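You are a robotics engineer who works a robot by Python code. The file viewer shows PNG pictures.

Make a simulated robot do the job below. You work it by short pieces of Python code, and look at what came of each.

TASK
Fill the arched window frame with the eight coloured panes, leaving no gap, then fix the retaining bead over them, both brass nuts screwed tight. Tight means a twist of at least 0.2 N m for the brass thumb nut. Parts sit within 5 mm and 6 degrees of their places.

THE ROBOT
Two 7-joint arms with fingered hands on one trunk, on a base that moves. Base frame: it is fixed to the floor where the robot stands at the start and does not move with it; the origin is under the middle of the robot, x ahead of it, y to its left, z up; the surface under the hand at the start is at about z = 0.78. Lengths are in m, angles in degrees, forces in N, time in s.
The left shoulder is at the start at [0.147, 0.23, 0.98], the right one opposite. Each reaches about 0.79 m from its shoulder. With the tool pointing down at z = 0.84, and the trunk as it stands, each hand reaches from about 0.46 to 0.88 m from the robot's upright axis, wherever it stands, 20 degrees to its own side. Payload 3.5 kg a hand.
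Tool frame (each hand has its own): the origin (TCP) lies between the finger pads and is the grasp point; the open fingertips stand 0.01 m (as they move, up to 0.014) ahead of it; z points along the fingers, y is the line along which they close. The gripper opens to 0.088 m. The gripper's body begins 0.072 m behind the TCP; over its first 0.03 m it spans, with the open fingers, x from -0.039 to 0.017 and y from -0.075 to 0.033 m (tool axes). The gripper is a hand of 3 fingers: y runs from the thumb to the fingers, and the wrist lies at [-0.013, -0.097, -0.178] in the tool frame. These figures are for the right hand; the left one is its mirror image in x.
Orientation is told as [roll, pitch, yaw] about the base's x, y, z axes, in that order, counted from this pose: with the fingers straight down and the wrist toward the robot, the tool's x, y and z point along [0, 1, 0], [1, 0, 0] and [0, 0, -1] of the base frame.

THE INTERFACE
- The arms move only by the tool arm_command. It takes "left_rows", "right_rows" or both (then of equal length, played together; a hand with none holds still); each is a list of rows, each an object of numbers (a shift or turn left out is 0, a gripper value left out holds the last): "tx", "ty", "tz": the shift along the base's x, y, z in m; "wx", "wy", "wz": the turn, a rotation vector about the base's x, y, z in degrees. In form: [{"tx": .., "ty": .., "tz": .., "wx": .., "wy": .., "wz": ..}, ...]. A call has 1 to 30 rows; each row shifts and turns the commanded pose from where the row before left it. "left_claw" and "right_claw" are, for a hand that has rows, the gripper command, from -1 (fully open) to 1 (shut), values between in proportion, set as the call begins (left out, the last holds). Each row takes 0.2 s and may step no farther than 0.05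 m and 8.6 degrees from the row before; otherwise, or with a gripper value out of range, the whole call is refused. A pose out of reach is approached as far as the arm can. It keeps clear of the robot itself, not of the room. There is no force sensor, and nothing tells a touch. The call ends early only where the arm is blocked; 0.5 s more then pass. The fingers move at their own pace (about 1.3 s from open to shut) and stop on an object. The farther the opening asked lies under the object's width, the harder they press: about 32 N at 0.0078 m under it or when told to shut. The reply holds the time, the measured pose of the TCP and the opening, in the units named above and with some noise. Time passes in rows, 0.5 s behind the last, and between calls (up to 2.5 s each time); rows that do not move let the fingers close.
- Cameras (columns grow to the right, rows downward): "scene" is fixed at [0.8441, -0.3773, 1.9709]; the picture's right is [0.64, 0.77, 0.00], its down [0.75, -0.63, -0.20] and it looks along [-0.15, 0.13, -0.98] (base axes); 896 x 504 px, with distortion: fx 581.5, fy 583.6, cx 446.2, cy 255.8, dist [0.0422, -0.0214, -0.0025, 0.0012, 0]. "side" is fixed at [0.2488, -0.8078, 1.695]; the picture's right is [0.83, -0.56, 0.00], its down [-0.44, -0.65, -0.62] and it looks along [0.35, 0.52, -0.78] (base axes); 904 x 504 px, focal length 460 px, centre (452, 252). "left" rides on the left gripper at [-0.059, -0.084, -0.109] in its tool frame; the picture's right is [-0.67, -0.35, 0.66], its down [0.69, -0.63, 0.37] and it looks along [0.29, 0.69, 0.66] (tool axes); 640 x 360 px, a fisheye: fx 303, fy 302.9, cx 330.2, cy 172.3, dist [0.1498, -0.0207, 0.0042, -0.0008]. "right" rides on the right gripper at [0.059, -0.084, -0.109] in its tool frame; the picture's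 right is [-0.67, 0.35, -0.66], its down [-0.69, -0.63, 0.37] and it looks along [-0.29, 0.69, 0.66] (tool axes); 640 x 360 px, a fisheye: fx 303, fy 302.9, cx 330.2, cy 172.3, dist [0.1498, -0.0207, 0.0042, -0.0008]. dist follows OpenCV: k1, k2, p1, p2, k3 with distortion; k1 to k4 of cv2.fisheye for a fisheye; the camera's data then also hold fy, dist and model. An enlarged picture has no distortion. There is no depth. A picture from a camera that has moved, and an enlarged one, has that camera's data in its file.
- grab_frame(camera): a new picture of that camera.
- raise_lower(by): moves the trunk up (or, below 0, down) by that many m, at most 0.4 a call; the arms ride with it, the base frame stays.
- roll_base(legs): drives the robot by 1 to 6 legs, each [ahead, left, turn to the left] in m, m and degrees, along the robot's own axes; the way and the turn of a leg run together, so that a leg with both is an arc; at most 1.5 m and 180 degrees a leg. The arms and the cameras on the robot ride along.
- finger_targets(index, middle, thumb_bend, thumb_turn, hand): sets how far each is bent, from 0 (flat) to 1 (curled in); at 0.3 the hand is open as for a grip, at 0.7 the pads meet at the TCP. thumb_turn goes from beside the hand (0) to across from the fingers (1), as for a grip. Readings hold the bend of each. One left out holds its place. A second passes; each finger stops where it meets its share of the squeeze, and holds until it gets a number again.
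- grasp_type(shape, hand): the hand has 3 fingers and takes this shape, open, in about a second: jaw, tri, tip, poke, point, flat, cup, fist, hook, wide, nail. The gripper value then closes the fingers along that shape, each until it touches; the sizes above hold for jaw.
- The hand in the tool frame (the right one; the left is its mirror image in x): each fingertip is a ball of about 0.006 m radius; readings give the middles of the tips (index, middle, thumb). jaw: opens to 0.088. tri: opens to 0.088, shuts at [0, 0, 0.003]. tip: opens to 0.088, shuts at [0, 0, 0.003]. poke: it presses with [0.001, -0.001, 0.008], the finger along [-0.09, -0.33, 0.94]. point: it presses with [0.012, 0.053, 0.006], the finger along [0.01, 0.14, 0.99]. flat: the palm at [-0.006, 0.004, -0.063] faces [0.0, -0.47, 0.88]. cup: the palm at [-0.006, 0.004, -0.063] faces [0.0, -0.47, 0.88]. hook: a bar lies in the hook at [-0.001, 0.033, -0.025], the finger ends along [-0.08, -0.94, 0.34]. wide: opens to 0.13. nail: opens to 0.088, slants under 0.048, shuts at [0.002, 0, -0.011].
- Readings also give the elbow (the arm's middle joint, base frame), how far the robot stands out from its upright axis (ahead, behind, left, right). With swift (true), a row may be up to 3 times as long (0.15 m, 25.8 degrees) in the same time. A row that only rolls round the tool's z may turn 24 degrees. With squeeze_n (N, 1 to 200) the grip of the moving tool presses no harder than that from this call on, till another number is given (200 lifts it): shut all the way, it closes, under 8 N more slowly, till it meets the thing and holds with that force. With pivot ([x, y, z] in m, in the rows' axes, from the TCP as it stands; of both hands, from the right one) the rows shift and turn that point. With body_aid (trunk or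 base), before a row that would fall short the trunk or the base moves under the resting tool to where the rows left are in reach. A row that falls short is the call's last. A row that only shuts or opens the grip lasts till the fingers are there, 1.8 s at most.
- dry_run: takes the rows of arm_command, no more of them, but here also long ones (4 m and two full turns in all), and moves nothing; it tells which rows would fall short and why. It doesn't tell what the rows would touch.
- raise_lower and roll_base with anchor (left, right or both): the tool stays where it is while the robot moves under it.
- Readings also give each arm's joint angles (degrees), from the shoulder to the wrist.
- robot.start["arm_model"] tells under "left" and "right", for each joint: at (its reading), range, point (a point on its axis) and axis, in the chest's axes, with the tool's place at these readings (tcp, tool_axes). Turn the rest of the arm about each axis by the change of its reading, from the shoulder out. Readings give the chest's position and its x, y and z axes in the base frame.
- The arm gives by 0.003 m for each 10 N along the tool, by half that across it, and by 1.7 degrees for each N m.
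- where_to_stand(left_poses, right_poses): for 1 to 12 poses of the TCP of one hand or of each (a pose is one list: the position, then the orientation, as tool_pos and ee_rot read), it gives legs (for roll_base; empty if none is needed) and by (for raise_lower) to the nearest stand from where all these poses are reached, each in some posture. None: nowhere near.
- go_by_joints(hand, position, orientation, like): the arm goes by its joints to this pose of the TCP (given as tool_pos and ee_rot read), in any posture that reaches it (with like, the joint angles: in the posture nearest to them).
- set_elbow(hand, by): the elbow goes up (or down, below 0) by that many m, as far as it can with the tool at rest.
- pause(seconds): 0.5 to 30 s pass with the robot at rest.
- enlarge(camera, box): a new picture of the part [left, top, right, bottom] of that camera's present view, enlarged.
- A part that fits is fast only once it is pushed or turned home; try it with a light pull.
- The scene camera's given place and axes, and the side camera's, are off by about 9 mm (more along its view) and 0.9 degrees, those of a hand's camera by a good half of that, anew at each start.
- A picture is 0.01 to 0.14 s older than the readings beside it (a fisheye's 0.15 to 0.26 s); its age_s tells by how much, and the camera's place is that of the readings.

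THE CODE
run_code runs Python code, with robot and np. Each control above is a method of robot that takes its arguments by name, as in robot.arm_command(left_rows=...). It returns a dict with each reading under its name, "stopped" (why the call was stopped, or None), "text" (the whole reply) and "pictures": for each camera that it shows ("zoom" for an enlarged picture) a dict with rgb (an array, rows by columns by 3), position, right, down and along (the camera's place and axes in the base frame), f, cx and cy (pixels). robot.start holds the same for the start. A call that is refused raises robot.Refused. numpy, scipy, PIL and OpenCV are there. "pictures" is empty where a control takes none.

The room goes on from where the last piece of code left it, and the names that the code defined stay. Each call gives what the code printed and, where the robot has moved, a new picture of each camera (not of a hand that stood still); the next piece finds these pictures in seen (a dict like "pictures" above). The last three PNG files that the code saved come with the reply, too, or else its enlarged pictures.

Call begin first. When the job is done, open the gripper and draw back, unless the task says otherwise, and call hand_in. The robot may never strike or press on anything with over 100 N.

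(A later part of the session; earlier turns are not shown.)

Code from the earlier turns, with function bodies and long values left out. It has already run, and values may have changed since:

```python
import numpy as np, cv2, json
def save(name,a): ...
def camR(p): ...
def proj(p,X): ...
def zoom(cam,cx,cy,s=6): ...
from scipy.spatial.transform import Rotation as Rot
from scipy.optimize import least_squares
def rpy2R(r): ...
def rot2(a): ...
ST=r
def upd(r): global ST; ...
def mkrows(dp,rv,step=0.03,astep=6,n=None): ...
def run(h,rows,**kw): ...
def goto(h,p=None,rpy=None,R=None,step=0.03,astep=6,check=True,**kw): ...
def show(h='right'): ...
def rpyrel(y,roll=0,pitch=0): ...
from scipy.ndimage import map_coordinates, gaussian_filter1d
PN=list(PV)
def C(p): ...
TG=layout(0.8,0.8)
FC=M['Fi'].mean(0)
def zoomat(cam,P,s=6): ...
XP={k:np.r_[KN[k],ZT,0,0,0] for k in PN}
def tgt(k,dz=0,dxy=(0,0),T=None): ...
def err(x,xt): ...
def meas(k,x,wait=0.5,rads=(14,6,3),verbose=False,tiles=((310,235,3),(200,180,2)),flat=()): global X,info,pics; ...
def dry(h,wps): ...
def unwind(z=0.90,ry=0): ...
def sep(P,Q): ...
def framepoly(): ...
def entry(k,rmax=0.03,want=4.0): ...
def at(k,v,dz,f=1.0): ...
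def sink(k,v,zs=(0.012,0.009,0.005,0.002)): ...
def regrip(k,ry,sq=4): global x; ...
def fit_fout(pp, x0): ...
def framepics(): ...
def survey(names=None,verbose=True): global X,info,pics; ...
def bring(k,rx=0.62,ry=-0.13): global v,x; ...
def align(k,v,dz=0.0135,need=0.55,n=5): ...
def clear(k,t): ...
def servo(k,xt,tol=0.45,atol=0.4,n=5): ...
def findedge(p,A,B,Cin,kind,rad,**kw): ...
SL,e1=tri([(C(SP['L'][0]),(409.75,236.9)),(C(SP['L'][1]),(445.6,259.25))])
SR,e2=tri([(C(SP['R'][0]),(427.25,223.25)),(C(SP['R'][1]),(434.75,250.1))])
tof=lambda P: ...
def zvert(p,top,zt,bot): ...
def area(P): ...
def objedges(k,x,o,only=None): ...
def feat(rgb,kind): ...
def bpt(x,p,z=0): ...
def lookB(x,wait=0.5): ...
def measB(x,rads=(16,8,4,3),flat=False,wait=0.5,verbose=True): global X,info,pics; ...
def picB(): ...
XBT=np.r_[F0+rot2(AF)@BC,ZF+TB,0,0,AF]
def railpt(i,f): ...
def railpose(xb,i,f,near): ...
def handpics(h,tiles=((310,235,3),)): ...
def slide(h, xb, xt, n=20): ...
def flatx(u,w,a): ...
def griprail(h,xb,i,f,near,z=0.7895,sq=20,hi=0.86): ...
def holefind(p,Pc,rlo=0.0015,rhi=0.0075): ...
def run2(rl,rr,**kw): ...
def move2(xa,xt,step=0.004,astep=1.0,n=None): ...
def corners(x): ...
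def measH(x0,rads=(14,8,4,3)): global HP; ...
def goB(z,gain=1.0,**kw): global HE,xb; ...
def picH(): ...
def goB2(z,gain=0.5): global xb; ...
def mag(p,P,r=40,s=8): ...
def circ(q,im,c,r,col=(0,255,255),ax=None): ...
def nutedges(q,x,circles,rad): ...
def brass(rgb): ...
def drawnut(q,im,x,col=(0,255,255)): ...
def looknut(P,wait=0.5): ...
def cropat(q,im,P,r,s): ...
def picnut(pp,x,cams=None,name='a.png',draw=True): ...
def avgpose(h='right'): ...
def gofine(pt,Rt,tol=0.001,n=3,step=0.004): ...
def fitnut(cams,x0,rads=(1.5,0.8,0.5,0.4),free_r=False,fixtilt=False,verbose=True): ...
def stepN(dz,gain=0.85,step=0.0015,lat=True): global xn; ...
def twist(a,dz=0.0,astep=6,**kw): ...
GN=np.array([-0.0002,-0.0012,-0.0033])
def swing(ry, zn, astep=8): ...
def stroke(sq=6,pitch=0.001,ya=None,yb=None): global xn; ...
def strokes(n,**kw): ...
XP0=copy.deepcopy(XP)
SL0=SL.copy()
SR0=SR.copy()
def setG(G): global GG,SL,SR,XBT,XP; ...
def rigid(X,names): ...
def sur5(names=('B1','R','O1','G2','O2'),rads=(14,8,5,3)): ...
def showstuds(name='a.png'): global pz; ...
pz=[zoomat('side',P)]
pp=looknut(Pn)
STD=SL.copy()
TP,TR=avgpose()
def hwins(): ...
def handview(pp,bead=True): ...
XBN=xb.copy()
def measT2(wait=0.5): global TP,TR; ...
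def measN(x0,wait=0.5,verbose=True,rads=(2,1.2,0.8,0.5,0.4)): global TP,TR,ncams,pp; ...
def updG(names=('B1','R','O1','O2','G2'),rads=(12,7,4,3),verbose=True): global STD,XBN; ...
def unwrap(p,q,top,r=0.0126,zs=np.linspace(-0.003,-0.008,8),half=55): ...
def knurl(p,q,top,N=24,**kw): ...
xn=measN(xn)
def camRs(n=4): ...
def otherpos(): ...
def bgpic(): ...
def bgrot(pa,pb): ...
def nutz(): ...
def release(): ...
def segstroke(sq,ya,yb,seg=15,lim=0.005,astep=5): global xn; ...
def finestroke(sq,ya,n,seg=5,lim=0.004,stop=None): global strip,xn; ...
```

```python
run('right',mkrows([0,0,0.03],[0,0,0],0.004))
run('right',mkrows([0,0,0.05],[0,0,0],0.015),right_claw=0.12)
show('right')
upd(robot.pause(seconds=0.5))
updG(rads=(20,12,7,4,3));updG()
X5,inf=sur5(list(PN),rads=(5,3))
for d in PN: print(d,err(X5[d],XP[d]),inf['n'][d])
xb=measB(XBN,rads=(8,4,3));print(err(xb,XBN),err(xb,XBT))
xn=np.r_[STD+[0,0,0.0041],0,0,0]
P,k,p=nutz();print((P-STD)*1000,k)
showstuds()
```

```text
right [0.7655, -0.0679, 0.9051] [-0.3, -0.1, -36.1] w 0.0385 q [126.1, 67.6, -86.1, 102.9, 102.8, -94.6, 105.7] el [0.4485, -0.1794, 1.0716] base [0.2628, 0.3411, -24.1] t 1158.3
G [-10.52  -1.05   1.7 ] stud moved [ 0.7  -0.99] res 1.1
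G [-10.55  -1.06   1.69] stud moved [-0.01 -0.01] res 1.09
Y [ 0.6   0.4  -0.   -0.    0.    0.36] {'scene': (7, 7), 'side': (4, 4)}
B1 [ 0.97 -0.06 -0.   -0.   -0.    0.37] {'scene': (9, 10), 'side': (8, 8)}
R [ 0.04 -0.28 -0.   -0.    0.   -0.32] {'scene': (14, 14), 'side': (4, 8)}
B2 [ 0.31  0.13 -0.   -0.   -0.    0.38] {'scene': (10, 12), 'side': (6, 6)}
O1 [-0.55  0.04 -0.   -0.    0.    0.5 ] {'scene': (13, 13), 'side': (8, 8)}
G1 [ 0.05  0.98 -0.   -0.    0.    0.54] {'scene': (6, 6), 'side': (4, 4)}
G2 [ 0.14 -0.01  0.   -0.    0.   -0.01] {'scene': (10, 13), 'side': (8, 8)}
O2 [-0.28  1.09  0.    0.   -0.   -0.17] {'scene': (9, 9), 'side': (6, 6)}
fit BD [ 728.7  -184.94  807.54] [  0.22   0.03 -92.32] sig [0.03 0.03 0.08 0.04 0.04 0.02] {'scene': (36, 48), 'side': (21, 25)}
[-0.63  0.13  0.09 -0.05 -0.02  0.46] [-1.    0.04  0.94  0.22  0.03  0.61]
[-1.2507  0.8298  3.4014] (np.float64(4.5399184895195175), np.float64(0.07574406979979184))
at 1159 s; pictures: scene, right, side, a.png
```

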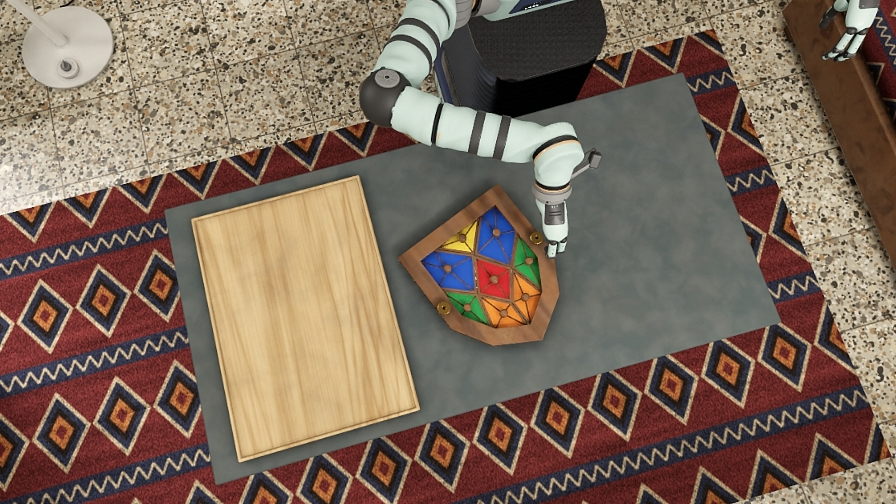

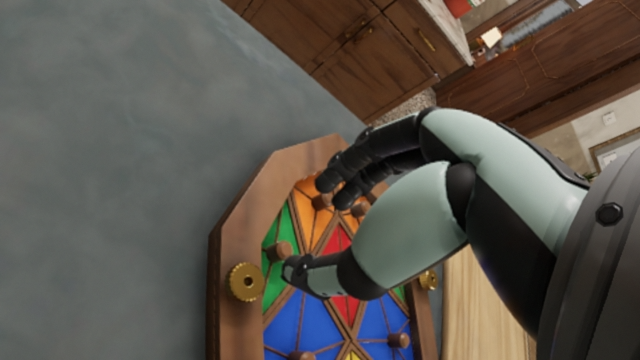

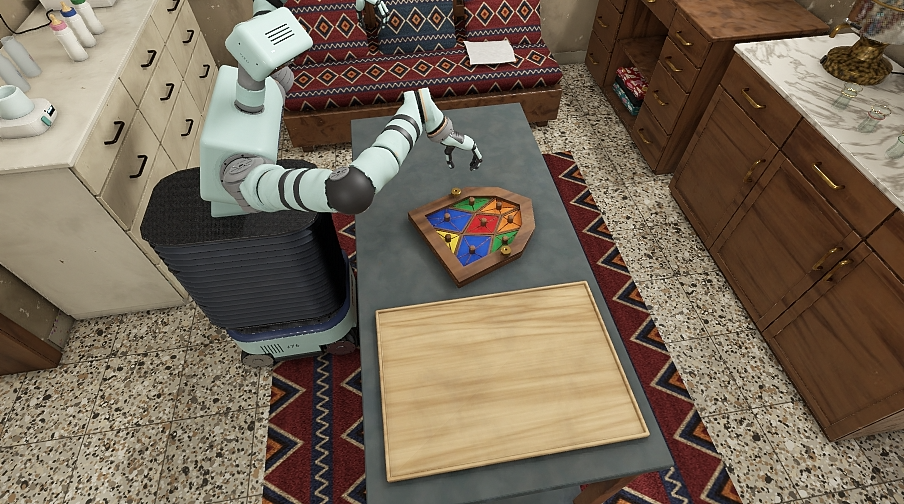

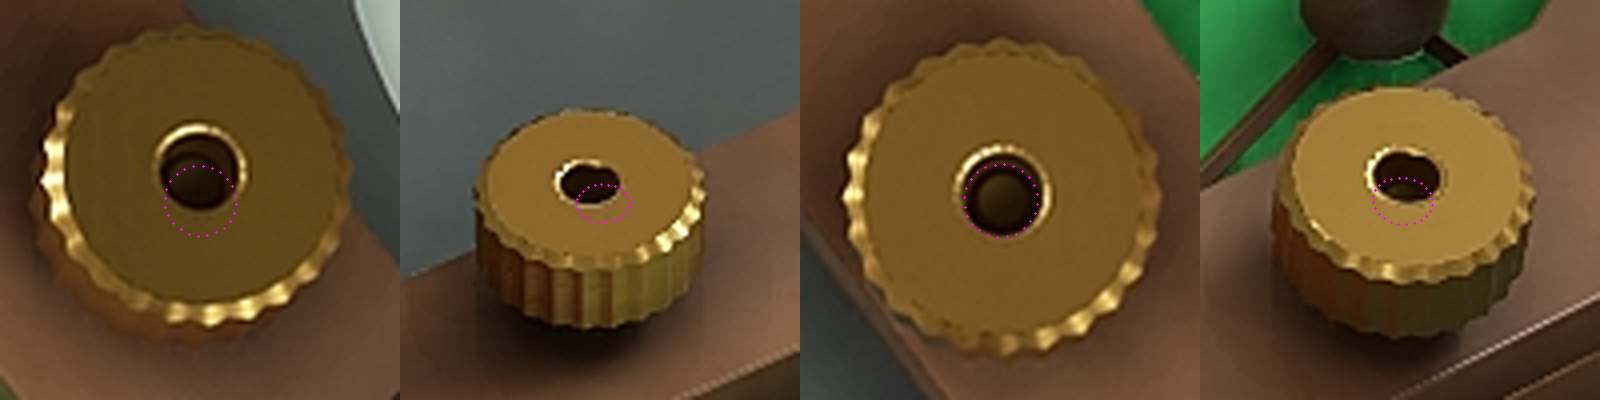

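```python
def bothnuts():
    global pz
    pz=[zoomat('scene',SL),zoomat('side',SL),zoomat('scene',SR),zoomat('side',SR)]
    out=[]
    for S,ps in((SL,pz[:2]),(SR,pz[2:])):
        x,cnt=fitnut([C(p) for p in ps],np.r_[S[:2],0.8251,0,0,0],rads=(3,2,1.2,0.8,0.5,0.4),fixtilt=True,verbose=False);out.append(x[:3]);print(np.round(x[:3]*1000,2),list(cnt.values()))
    return out
xL,xR=bothnuts()
def Gfrom(xL,xR):
    f=lambda v:np.concatenate([(FC+rot2(v[2])@(S[:2]-FC)-x[:2])*1000+v[:2] for S,x in((SL0,xL),(SR0,xR))])
    s=least_squares(f,[0,0,0]);return np.r_[s.x[:2]/1000,s.x[2]],np.round(s.fun,2)
G,res=Gfrom(xL,xR);print(G,res)
def unG(x,G):
    x=np.array(x,float);x[:2]=FC+rot2(-G[2])@(x[:2]-G[:2]-FC);x[5]-=G[2];return x
for d in PN:
    XP0[d]=unG(X5[d],G);print(d,err(XP0[d],tgt(d,0,(0,0),TG)))
setG(G);XBN=xb.copy();STD=SL.copy();print('bead',err(XBN,XBT))
# knurl phase from the scene camera, seen from above
def topknurl(p,top,N=24,r=0.0126):
    q=C(p);a=np.radians(np.arange(0,360,0.5));L=p['rgb'].astype(np.float32)
    out=[]
    for rr in (r-0.0002,r,r+0.0002):
        u=proj(q,top+np.c_[rr*np.cos(a),rr*np.sin(a),0*a-0.0008]);out.append(np.stack([map_coordinates(L[...,c],[u[:,1],u[:,0]],order=1) for c in range(3)],1))
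    v=np.mean(out,0);l=v[:,1]/(v[:,2]+5);l=np.log(l);l-=gaussian_filter1d(l,20,mode='wrap')
    z=(l*np.exp(1j*N*a)).mean();return round(np.degrees(np.angle(z))/N,2),round(abs(z),3)
for N in (22,23,24,25,26): print(N,topknurl(pz[0],xL,N),topknurl(pz[2],xR,N))
xn=np.r_[xL,0,0,0];print(knurl(pz[1],C(pz[1]),xL,half=45),knurl(pz[3],C(pz[3]),xR,half=45))
save('a.png',pz[0]['rgb'][150:360,340:570])
```

```text
[746.2  -68.14 824.83] [(72, 72), (41, 52), (51, 72), (32, 61)]
[ 736.   -302.3   825.03] [(72, 72), (27, 41), (70, 72), (44, 68)]
[-0.0113 -0.0005  2.1159] [-0.01 -0.25  0.01  0.25]
Y [ 0.78  0.52  0.36 -0.    0.   -0.13]
B1 [ 1.63  0.33  0.29  0.02  0.3  -0.07]
R [ 1.1  -0.47  0.1   1.64  0.77  1.31]
B2 [ 0.15 -0.42  0.3   0.19  0.35 -0.1 ]
O1 [ 1.   -0.33  0.28 -0.3   0.2   0.03]
G1 [ 0.39 -0.31  0.28 -0.19  0.05 -0.03]
G2 [ 1.04  0.11  0.15 -0.09  0.05  0.04]
O2 [ 0.28 -0.67  0.2  -0.1   0.23  0.05]
bead [-0.2  -0.26  0.94  0.22  0.03  0.18]
22 (np.float64(1.12), np.float64(0.014)) (np.float64(-2.53), np.float64(0.02))
23 (np.float64(3.62), np.float64(0.031)) (np.float64(3.04), np.float64(0.012))
24 (np.float64(2.05), np.float64(0.006)) (np.float64(-1.36), np.float64(0.016))
25 (np.float64(-2.79), np.float64(0.042)) (np.float64(-4.89), np.float64(0.012))
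26 (np.float64(-0.42), np.float64(0.012)) (np.float64(-0.46), np.float64(0.027))
(np.float64(-2.1794924115396745), np.float64(0.09736727523321294)) (np.float64(-2.7467176661739874), np.float64(0.0030066733009548093))
at 1159 s; pictures: a.png
```

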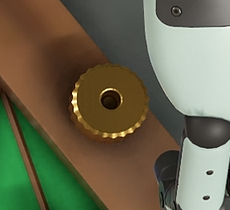

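```python
def gpics(): return [zoom('right',470,70,2),zoom('right',350,290,2)]
def rayof(p,f): 
    d=np.c_[(f[:,0]-p['cx'])/p['f'],(f[:,1]-p['cy'])/p['f'],np.ones(len(f))];return d/np.linalg.norm(d,axis=1)[:,None]
def lk(pa,pb,mk):
    ga,gb=[cv2.cvtColor(p['rgb'],cv2.COLOR_RGB2GRAY) for p in (pa,pb)]
    f0=cv2.goodFeaturesToTrack(ga,300,0.01,8,blockSize=7,mask=mk)
    if f0 is None: return np.zeros((0,2)),np.zeros((0,2))
    f1,s,e=cv2.calcOpticalFlowPyrLK(ga,gb,f0,None,winSize=(21,21),maxLevel=3)
    f2,s2,e=cv2.calcOpticalFlowPyrLK(gb,ga,f1,None,winSize=(21,21),maxLevel=3)
    ok=(s[:,0]>0)&(s2[:,0]>0)&(np.linalg.norm(f2-f0,axis=2)[:,0]<0.3)
    return f0[ok,0],f1[ok,0]
def gauge(A,B,Dfar=1.3):
    mk=np.zeros((640,640),np.uint8);mk[15:350,120:625]=255
    f0,f1=lk(A[0],B[0],mk);q=C(A[0]);Rc=camR(q);a0=rayof(A[0],f0)@Rc;a1=rayof(B[0],f1)@Rc
    ok=a0[:,2]>-0.4;a0,a1=a0[ok],a1[ok]
    hs=[cv2.cvtColor(p[1]['rgb'],cv2.COLOR_RGB2HSV) for p in (A,B)]
    sat=(hs[0][...,1]>170)&(hs[0][...,2]>70);low=((hs[0][...,1]<70)|(hs[1][...,1]<70)).astype(np.uint8)
    low=cv2.morphologyEx(low,cv2.MORPH_OPEN,np.ones((7,7)))
    mk=((cv2.dilate(sat.astype(np.uint8),np.ones((15,15)))>0)&(cv2.dilate(low,np.ones((35,35)))==0)).astype(np.uint8)*255
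    f0,f1=lk(A[1],B[1],mk);q=C(A[1]);Rc=camR(q);b0=rayof(A[1],f0)@Rc;b1=rayof(B[1],f1)@Rc
    D=(0.798-q['position'][2])/b0[:,2];Pw=q['position']+D[:,None]*b0;ok=(D>0)&(np.linalg.norm(Pw[:,:2]-XP['R'][:2],axis=1)<0.125);b0,b1,D=b0[ok],b1[ok],D[ok]
    def f(v):
        R=Rot.from_rotvec(np.radians(v[:3]));t=v[3:]/1000;nz=lambda x:x/np.linalg.norm(x,axis=1)[:,None]
        return np.degrees(np.r_[(R.apply(a1)-nz(Dfar*a0-t)).ravel(),0.5*(R.apply(b1)-nz(D[:,None]*b0-t)).ravel()])
    s=least_squares(f,np.zeros(6),loss='soft_l1',f_scale=0.03);s=least_squares(f,s.x,loss='cauchy',f_scale=0.02)
    dt=s.x[3:]+np.cross(np.radians(s.x[:3]),(TP-q['position'])*1000)
    return np.round(s.x[:3],3),np.round(TR.T@dt,2),len(a0),len(b0),round(float(np.median(np.abs(s.fun))),3)
def release():
    A=gpics();ra=camRs(1)[0];ta=ST['right_fingertips']
    run('right',[dict(tx=0)]*2,right_claw=0.12)
    upd(robot.pause(seconds=0.5));B=gpics();rb=camRs(1)[0]
    global GA,GB;GA,GB=A,B
    g=gauge(A,B);print('  spring-back',g,'readings',np.round((rb*ra.inv()).as_rotvec(degrees=True),2),'=> torque %.2f'%(-g[0][2]/1.7))
    measT2();return g
def updG2():
    # frame pose from the panes, after re-basing
    return updG()
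def tstroke(claw,ya,n,seg=3,cx=0.002,sq=40,cz=0.0,rel=True):
    global xn,strip,GN,hstrip
    g0=GN.copy();GN=g0+[cx,0,cz]
    try: e=swing(ya,xn[2])
    finally: GN=g0
    strip=[];hstrip=[]
    def kn():
        p=zoomat('side',STD);q=C(p);strip.append(p['rgb'][200:305,395:510]);return knurl(p,q,np.r_[STD[:2],xn[2]],half=45)
    def st(): return np.round(np.array(ST['right_fingertips'])*1000).astype(int).tolist(),ST['right_bend'],ST['right_gripper_width']
    k0=kn();print('nut in tool',np.round(TR.T@(np.r_[STD[:2],xn[2]]-TP)*1000,1))
    run('right',[dict(tx=0)]*3,right_claw=claw,squeeze_n=sq);k=kn();print('knurl open/closed',np.round(k0,2),np.round(k,2),*st())
    c=STD[:2]-TP[:2];tot=0
    for i in range(n):
        d=c-rot2(-seg)@c;c=rot2(-seg)@c
        run('right',mkrows(np.r_[d,0],[0,0,-seg],0.01,seg))
        k1=kn();dk=(k1[0]-k[0]+9)%15-9;k=k1;tot+=dk
        print('  hand',-seg*(i+1),'nut',round(tot,1),'(amp %.2f)'%k[1],*st())
        if ST['right_fingertips'][2][0]>0.004:print('thumb slipping');break
    if rel:
        g=release();k1=kn();print('  knurl after release',np.round(k1,2));updG()
    im=np.hstack(strip);W=115*6
    im=np.pad(im,((0,0),(0,-im.shape[1]%W),(0,0)));save('a.png',cv2.resize(np.vstack([im[:,i:i+W] for i in range(0,im.shape[1],W)]),None,fx=2,fy=2,interpolation=cv2.INTER_CUBIC))
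# back down over the nut
xn=np.r_[STD[:2],0.8250,0,0,0]
Rg=rpy2R(rpyrel(25));pt=xn[:3]-Rg@GN
goto('right',pt+[0,0,0.03],R=Rg,step=0.015)
measT2();print((TP-pt)*1000)
run('right',mkrows(pt-TP+[0,0,0.001],[0,0,0],0.005));measT2();print((TP-pt)*1000)
tstroke(0.62,25,7)
```

```text
[ 0.2044  0.3301 27.4751]
[ 0.6339 -0.1062  0.8824]
nut in tool [ 2.2 -0.6 -2.4]
knurl open/closed [-2.81  0.11] [-3.1   0.08] [[7, 16, 3], [-8, 13, 3], [0, -16, 2]] [0.61, 0.63, 0.61, 1.0] 0.019
  hand -3 nut -0.3 (amp 0.08) [[8, 16, 3], [-8, 13, 3], [0, -16, 2]] [0.61, 0.63, 0.61, 1.0] 0.0194
  hand -6 nut 0.0 (amp 0.06) [[8, 16, 4], [-8, 13, 3], [-1, -15, 2]] [0.62, 0.64, 0.61, 1.0] 0.0187
  hand -9 nut -0.1 (amp 0.11) [[7, 14, 3], [-6, 14, 3], [-1, -16, 2]] [0.62, 0.63, 0.61, 1.0] 0.0186
  hand -12 nut -0.9 (amp 0.04) [[7, 14, 3], [-6, 14, 3], [-1, -16, 2]] [0.61, 0.63, 0.61, 1.0] 0.0181
  hand -15 nut -0.6 (amp 0.08) [[7, 16, 2], [-8, 14, 2], [-1, -16, 2]] [0.61, 0.63, 0.61, 1.0] 0.0178
  hand -18 nut -1.5 (amp 0.04) [[8, 16, 3], [-8, 14, 3], [-1, -16, 2]] [0.6, 0.63, 0.61, 1.0] 0.019
  hand -21 nut -1.8 (amp 0.03) [[8, 16, 3], [-8, 11, 2], [-1, -16, 2]] [0.61, 0.65, 0.61, 1.0] 0.0192
  spring-back (array([ 0.01 ,  0.006, -0.371]), array([ 1.47,  0.13, -0.41]), 204, 78, 0.008) readings [0.02 0.03 0.01] => torque 0.22
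  knurl after release [-3.45  0.05]
G [-11.32  -0.49   2.11] stud moved [0.04 0.  ] res 0.08
at 1174 s; pictures: scene, right, side, a.png
```

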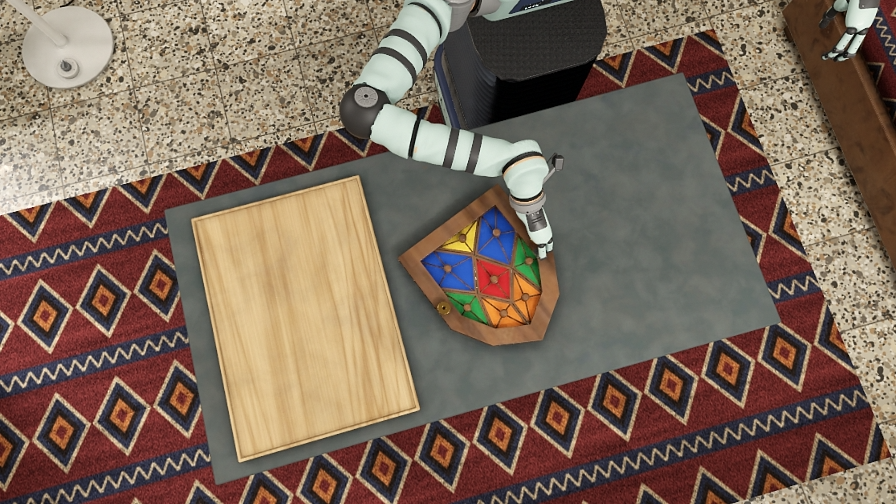

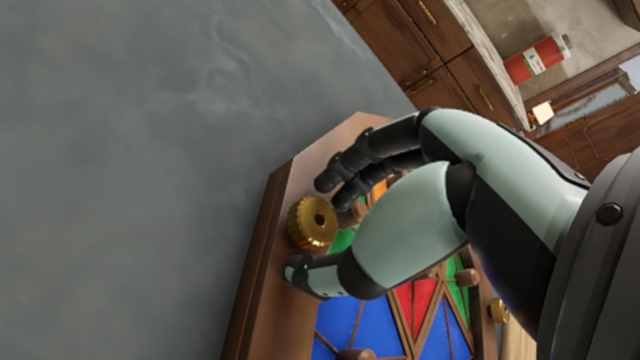

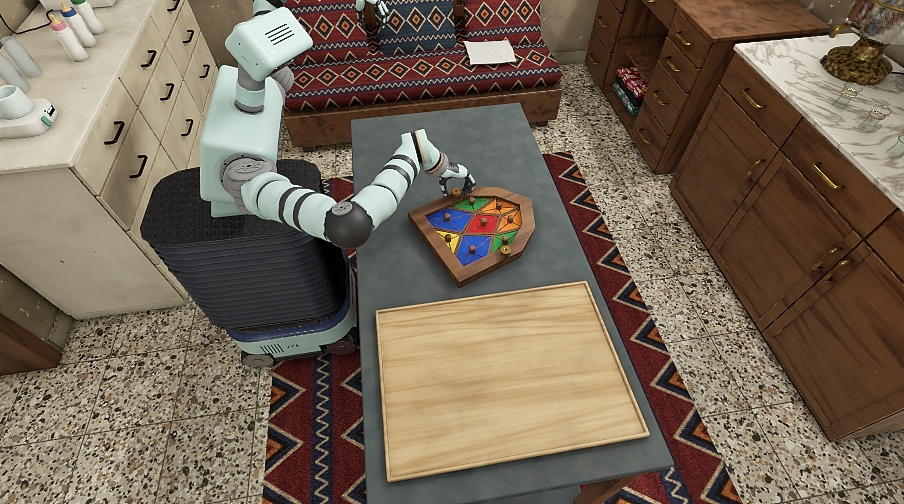

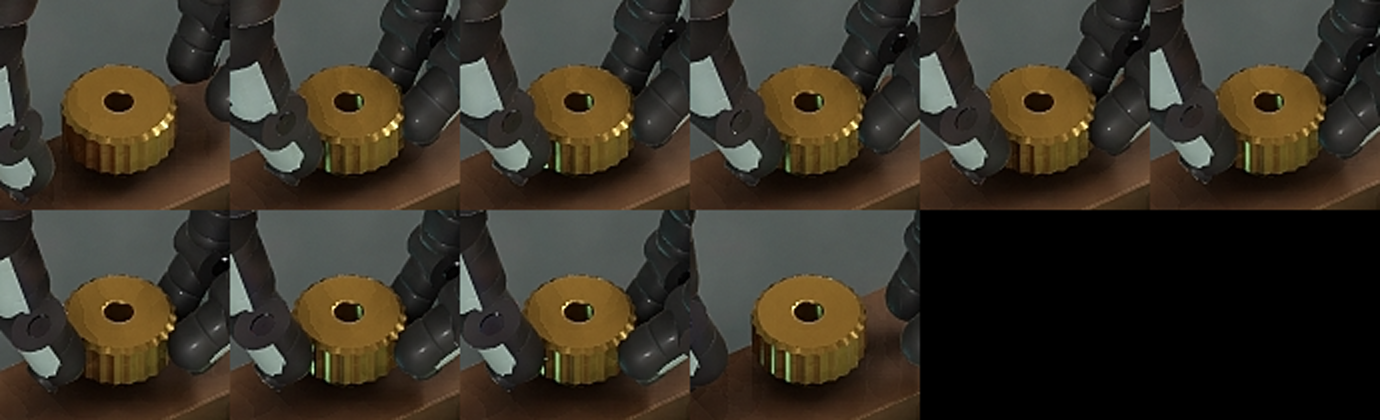

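```python
tstroke(0.70,25,7,cx=0.0015)
```

```text
nut in tool [ 1.3 -1.6 -3.4]
knurl open/closed [-3.18  0.1 ] [-2.97  0.1 ] [[8, 15, 3], [-8, 13, 2], [-2, -15, 2]] [0.63, 0.65, 0.61, 1.0] 0.0152
  hand -3 nut -0.1 (amp 0.13) [[7, 14, 3], [-7, 14, 3], [-2, -16, 1]] [0.63, 0.64, 0.6, 1.0] 0.0183
  hand -6 nut -0.8 (amp 0.06) [[8, 13, 3], [-8, 14, 2], [-2, -16, 1]] [0.62, 0.63, 0.61, 1.0] 0.0158
  hand -9 nut -1.4 (amp 0.06) [[7, 14, 4], [-8, 14, 2], [-2, -16, 1]] [0.62, 0.63, 0.62, 1.0] 0.0162
  hand -12 nut -1.8 (amp 0.05) [[7, 14, 3], [-7, 14, 3], [-3, -16, 2]] [0.62, 0.63, 0.62, 1.0] 0.0156
  hand -15 nut -1.3 (amp 0.11) [[7, 14, 3], [-7, 14, 3], [-3, -16, 2]] [0.63, 0.63, 0.62, 1.0] 0.0168
  hand -18 nut -3.8 (amp 0.09) [[8, 14, 4], [-7, 14, 3], [-3, -16, 2]] [0.62, 0.63, 0.61, 1.0] 0.0151
  hand -21 nut -6.1 (amp 0.09) [[8, 15, 3], [-7, 14, 4], [-2, -16, 2]] [0.62, 0.62, 0.62, 1.0] 0.0162
  spring-back (array([ 0.035,  0.098, -0.385]), array([ 0.19, -0.05,  0.  ]), 204, 103, 0.004) readings [-0.1  -0.04 -0.34] => torque 0.23
  knurl after release [5.43 0.03]
G [-11.32  -0.49   2.11] stud moved [-0.  0.] res 0.05
at 1187 s; pictures: scene, side, a.png
```

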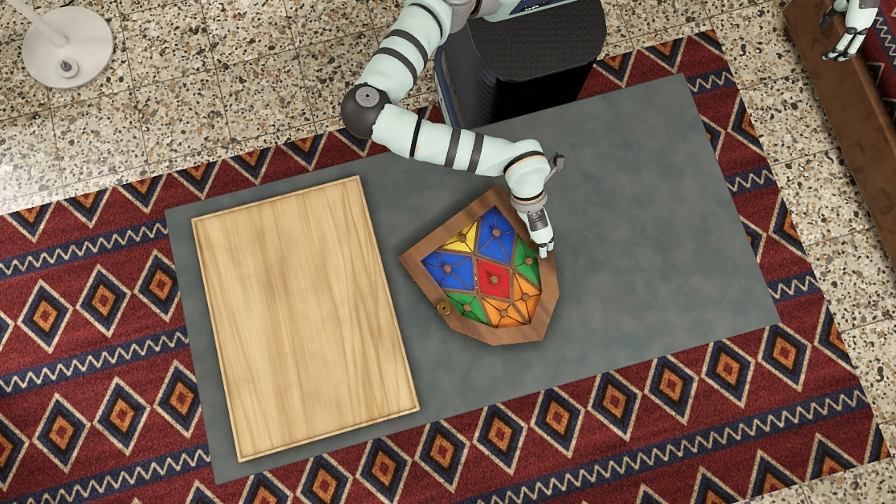

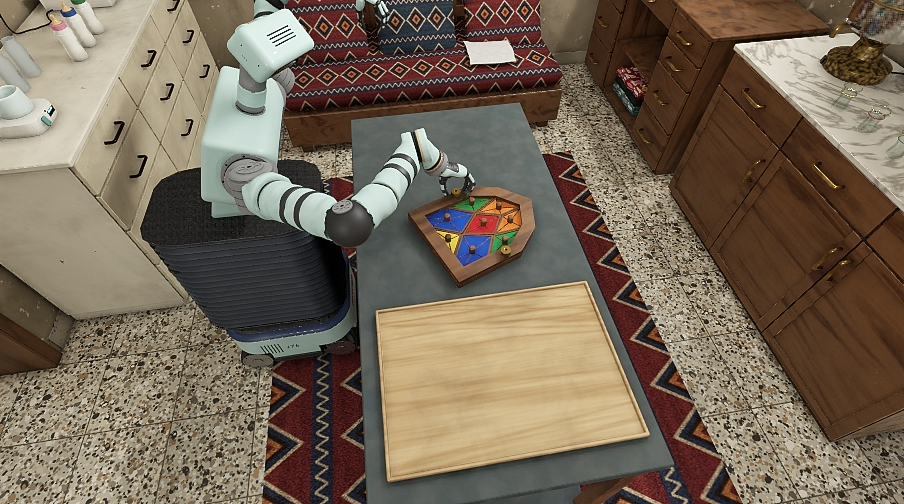

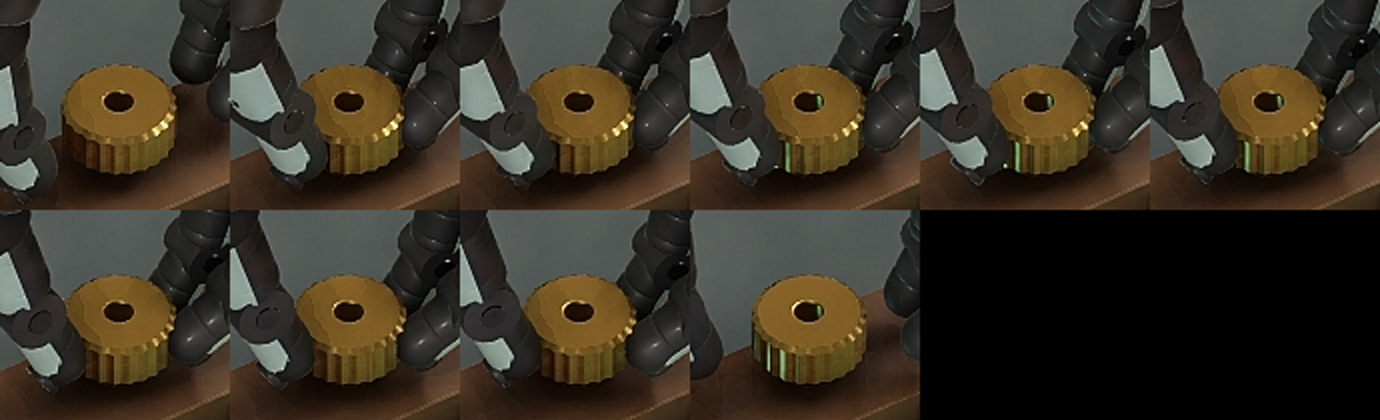

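```python
tstroke(0.72,28,13,cx=0.002)
```

```text
nut in tool [ 1.4 -1.4 -3.8]
knurl open/closed [6.66 0.07] [6.77 0.08] [[10, 13, 3], [-9, 13, 2], [-1, -15, 3]] [0.63, 0.65, 0.61, 1.0] 0.0145
  hand -3 nut -0.6 (amp 0.05) [[7, 15, 3], [-7, 11, 3], [0, -15, 2]] [0.62, 0.65, 0.61, 1.0] 0.0171
  hand -6 nut 0.3 (amp 0.09) [[7, 14, 4], [-7, 13, 3], [-1, -16, 2]] [0.62, 0.64, 0.62, 1.0] 0.0146
  hand -9 nut 0.3 (amp 0.10) [[8, 14, 4], [-7, 13, 3], [-1, -16, 2]] [0.62, 0.64, 0.62, 1.0] 0.0157
  hand -12 nut 0.1 (amp 0.10) [[7, 14, 4], [-7, 13, 3], [-2, -15, 2]] [0.62, 0.64, 0.62, 1.0] 0.0151
  hand -15 nut -0.3 (amp 0.11) [[7, 14, 3], [-7, 13, 3], [-2, -16, 2]] [0.63, 0.63, 0.62, 1.0] 0.0158
  hand -18 nut -0.6 (amp 0.10) [[8, 14, 2], [-8, 13, 4], [-2, -15, 2]] [0.62, 0.63, 0.62, 1.0] 0.0155
  hand -21 nut -3.4 (amp 0.03) [[8, 14, 2], [-8, 13, 4], [-2, -15, 2]] [0.62, 0.63, 0.62, 1.0] 0.0153
  hand -24 nut -6.0 (amp 0.02) [[8, 15, 4], [-8, 13, 3], [-1, -15, 2]] [0.61, 0.64, 0.62, 1.0] 0.0157
  hand -27 nut -9.8 (amp 0.03) [[8, 15, 4], [-8, 13, 3], [-1, -15, 2]] [0.61, 0.64, 0.62, 1.0] 0.0158
  hand -30 nut -12.8 (amp 0.01) [[8, 15, 4], [-8, 14, 4], [-1, -15, 2]] [0.61, 0.63, 0.62, 1.0] 0.0158
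  hand -33 nut -13.7 (amp 0.08) [[8, 15, 4], [-8, 14, 4], [-1, -15, 2]] [0.61, 0.63, 0.62, 1.0] 0.0158
  hand -36 nut -19.9 (amp 0.02) [[8, 15, 4], [-8, 14, 4], [-1, -15, 2]] [0.61, 0.63, 0.62, 1.0] 0.0158
  hand -39 nut -23.3 (amp 0.02) [[8, 15, 4], [-9, 13, 2], [-1, -15, 2]] [0.61, 0.65, 0.62, 1.0] 0.0156
  spring-back (array([ 0.291,  0.33 , -0.686]), array([ 1.25,  0.41, -0.92]), 159, 57, 0.011) readings [-0.04  0.06 -0.29] => torque 0.40
  knurl after release [5.13 0.03]
G [-11.24  -0.51   2.07] stud moved [ 0.14 -0.01] res 0.09
at 1202 s; pictures: scene, right, side, a.png
```

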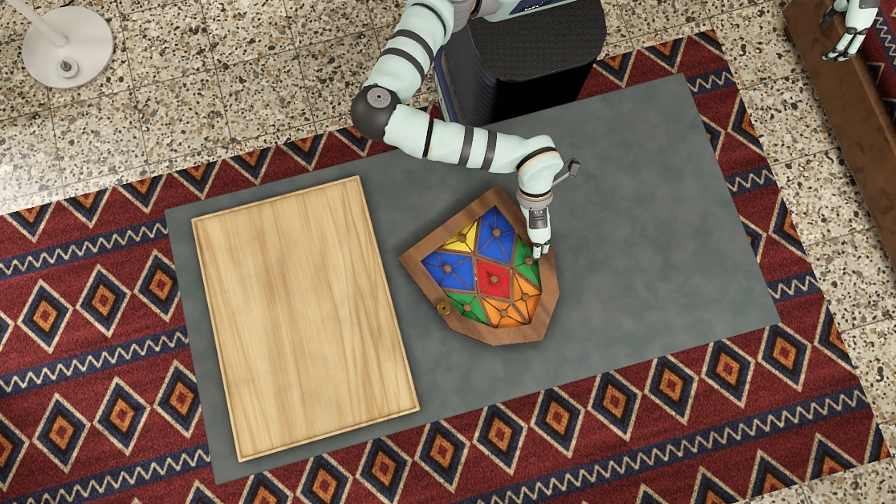

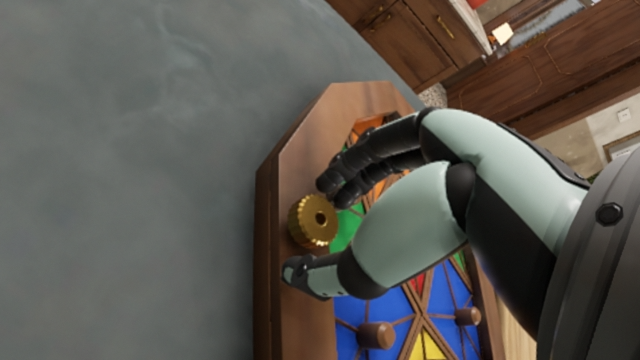

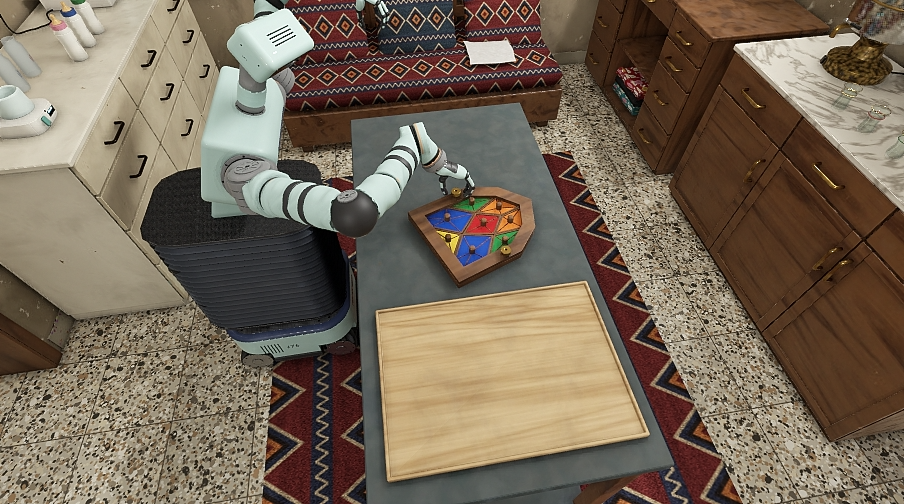

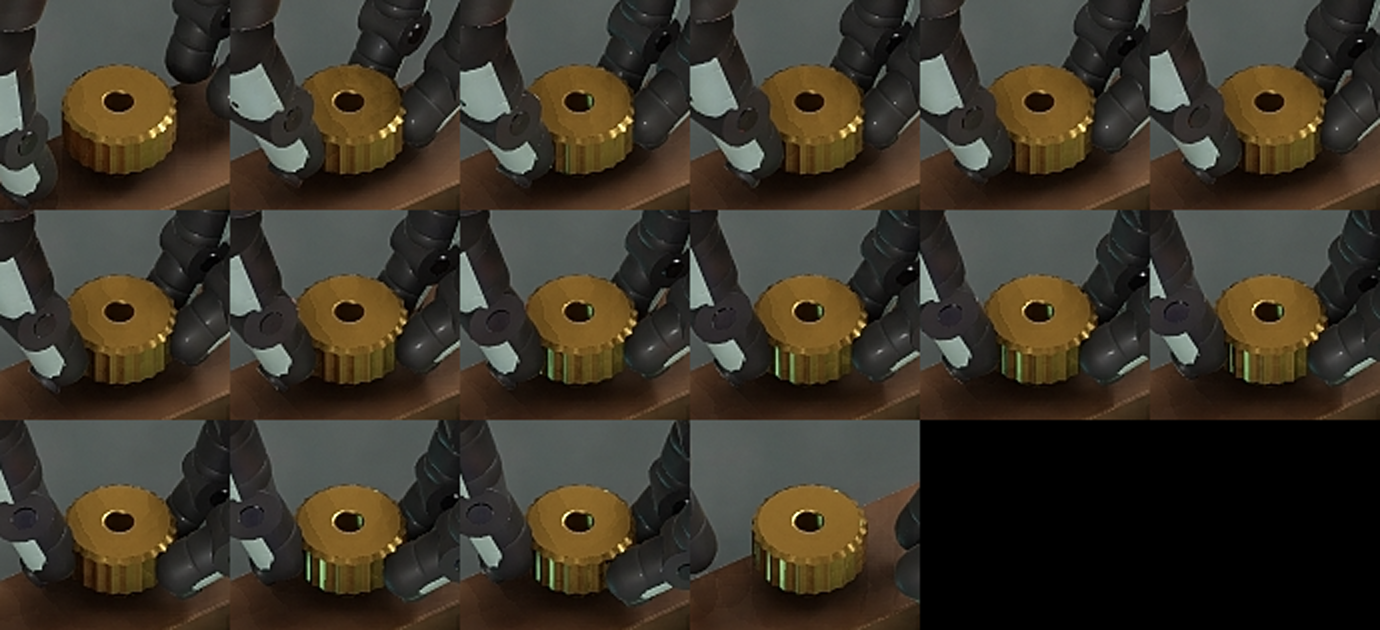

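```python
for i in range(2):
    run('right',mkrows([0,0,0],[0,0,-3],0.01,3));zoomat('side',STD)
    A=gpics();print(A[0].get('age_s'))
    upd(robot.pause(seconds=0.5));B=gpics();print('settling',gauge(A,B))
    upd(robot.pause(seconds=0.5));B2=gpics();print('later',gauge(B,B2))
save('a.png',B2[1]['rgb'][::3,::3])
```

```text
0.182
settling (array([ 0.001, -0.   , -0.311]), array([ 0.17,  0.25, -0.85]), 144, 78, 0.008)
later (array([ 0.005, -0.003, -0.005]), array([-0.07,  0.02,  0.01]), 139, 72, 0.009)
0.201
settling (array([ 0.028, -0.055, -0.812]), array([ 0.43,  0.12, -1.11]), 151, 75, 0.008)
later (array([-0.008,  0.016,  0.024]), array([ 0.11, -0.06,  0.05]), 131, 71, 0.011)
at 1205 s; pictures: scene, right, side, a.png
```

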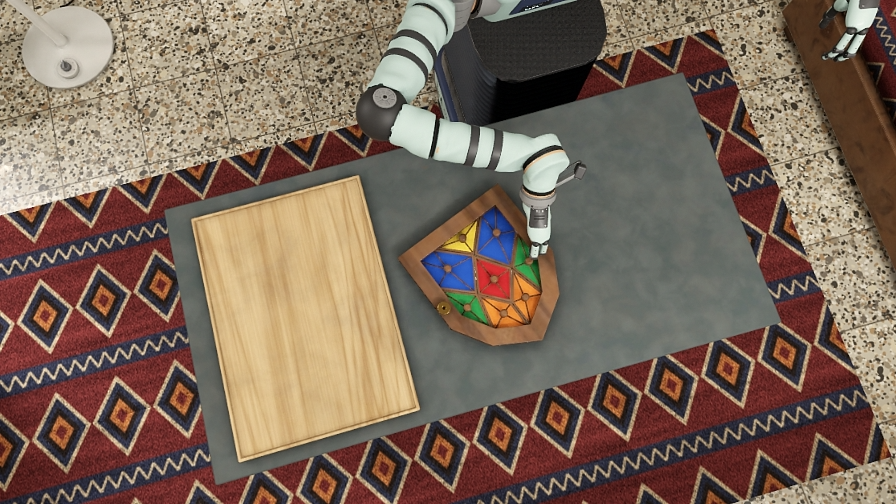

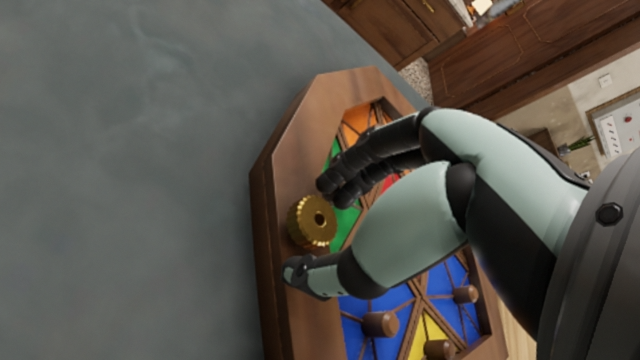

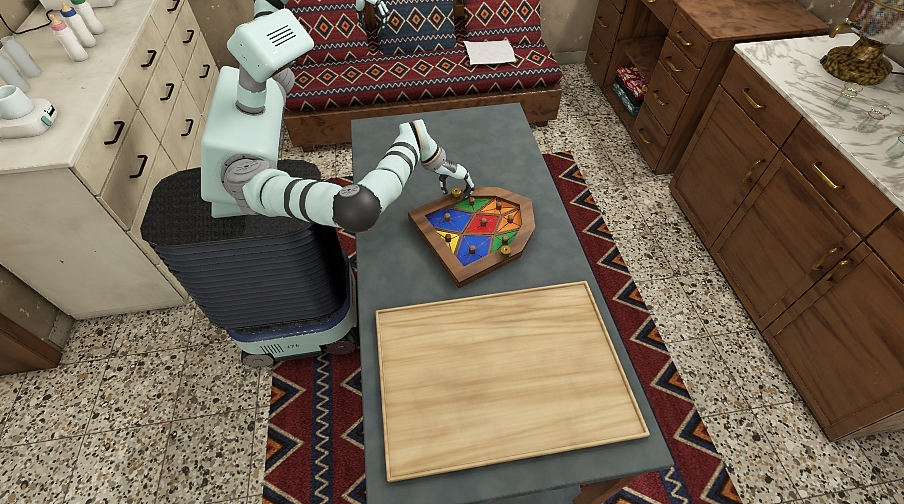

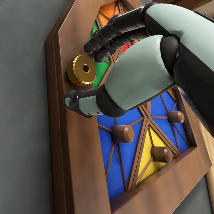

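```python
def release():
    global GA,GB
    upd(robot.pause(seconds=1.0));A=gpics();ra=camRs(1)[0]
    run('right',[dict(tx=0)]*2,right_claw=0.12)
    upd(robot.pause(seconds=0.5));B=gpics();rb=camRs(1)[0]
    GA,GB=A,B
    g=gauge(A,B);print('  spring-back',g,'readings',np.round((rb*ra.inv()).as_rotvec(degrees=True),2),'=> torque %.2f'%(-g[0][2]/1.7))
    measT2();return g
tstroke(0.72,25,9,cx=0.002)
```

```text
nut in tool [ 1.9 -0.3 -2.7]
knurl open/closed [5.68 0.08] [-4.94  0.07] [[9, 16, 3], [-8, 11, 2], [2, -15, 3]] [0.61, 0.67, 0.61, 1.0] 0.0146
  hand -3 nut 0.2 (amp 0.10) [[7, 16, 3], [-8, 11, 2], [0, -14, 2]] [0.61, 0.66, 0.61, 1.0] 0.0178
  hand -6 nut -0.7 (amp 0.05) [[8, 15, 3], [-8, 11, 2], [0, -14, 2]] [0.62, 0.67, 0.61, 1.0] 0.017
  hand -9 nut 0.3 (amp 0.10) [[8, 17, 3], [-8, 12, 1], [-2, -15, 3]] [0.62, 0.66, 0.61, 1.0] 0.017
  hand -12 nut 0.4 (amp 0.11) [[7, 16, 3], [-8, 12, 1], [-2, -15, 3]] [0.62, 0.65, 0.61, 1.0] 0.0169
  hand -15 nut 0.4 (amp 0.12) [[7, 16, 3], [-8, 12, 1], [-3, -15, 1]] [0.62, 0.65, 0.61, 1.0] 0.0171
  hand -18 nut -0.0 (amp 0.11) [[7, 16, 3], [-8, 12, 1], [-5, -15, 2]] [0.63, 0.65, 0.61, 1.0] 0.0166
  hand -21 nut -2.5 (amp 0.03) [[6, 15, 3], [-8, 12, 3], [-4, -14, 2]] [0.62, 0.64, 0.62, 1.0] 0.0166
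  hand -24 nut -2.4 (amp 0.03) [[6, 15, 3], [-8, 12, 3], [-4, -14, 2]] [0.63, 0.64, 0.62, 1.0] 0.0165
  hand -27 nut -3.1 (amp 0.02) [[6, 15, 3], [-7, 13, 3], [-4, -16, 2]] [0.63, 0.64, 0.62, 1.0] 0.0164
  spring-back (array([ 0.111,  0.081, -0.325]), array([ 1.37,  0.93, -0.12]), 177, 77, 0.008) readings [ 0.08  0.01 -0.35] => torque 0.19
  knurl after release [7.21 0.02]
G [-10.61  -0.6    1.85] stud moved [ 1.09 -0.02] res 0.08
at 1221 s; pictures: scene, right, side, a.png
```

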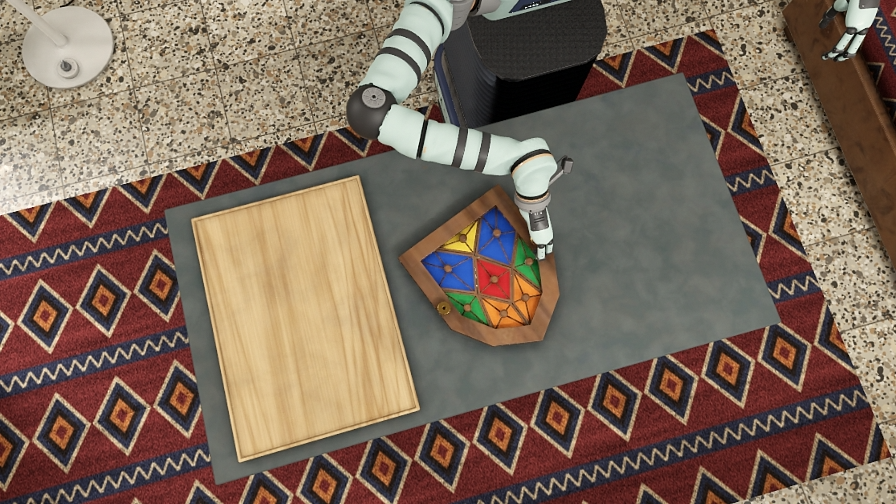

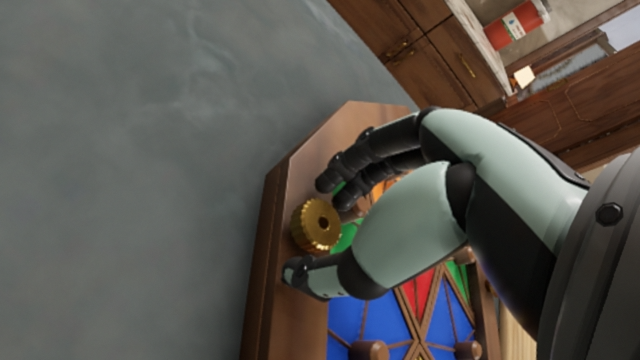

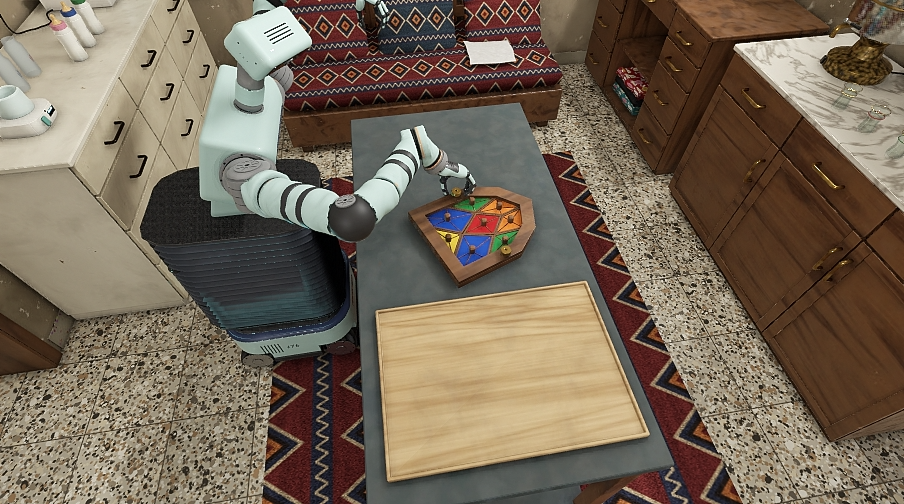

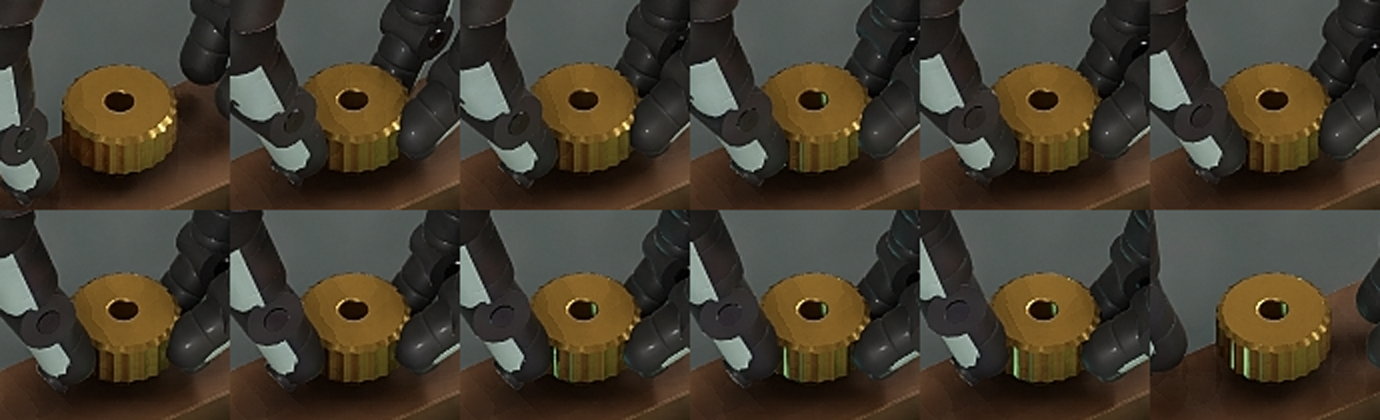

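```python
upd(robot.pause(seconds=0.5))
ph6=zoom('right',315,225,6);ps6=zoomat('side',STD)
xn=measN(np.r_[STD[:2],0.825,0,0,0],rads=(1.5,0.8,0.5,0.4));picnut(pp,xn,ncams,name='b.png',draw=False)
def polar(p,q,top,z,a,rr=np.arange(0.0105,0.0150,0.00005)):
    ar=np.radians(a);pts=top+np.stack([np.outer(rr,np.cos(ar)),np.outer(rr,np.sin(ar)),np.full((len(rr),len(ar)),z)],-1)
    u=proj(q,pts.reshape(-1,3));L=p['rgb'].astype(np.float32)
    return np.stack([map_coordinates(L[...,c],[u[:,1],u[:,0]],order=1).reshape(len(rr),-1) for c in range(3)],-1),rr
ims=[]
for p,q in ((pp[2],ncams[2]),(pp[1],ncams[1])):
    az=np.degrees(np.arctan2(*(q['position']-xn[:3])[[1,0]]))
    for z,a0 in ((-0.0105,az),(-0.001,az+180),(-0.001,az)):
        im,rr=polar(p,q,xn[:3],z,a0+np.arange(-75,75,0.2));ims.append(im)
im=np.vstack(ims);save('a.png',np.clip(255*(im/255)**0.6,0,255).astype(np.uint8))
```

```text
nut-stud [-0.25 -0.65  4.57] in tool [ 0.9 -1.3 -4.4] [(48, 68), (47, 64), (65, 68), (19, 64)] V [-0.  -0.1  0.1  1.8 -0.1  0.3]
at 1222 s; pictures: scene, side, b.png, a.png
```

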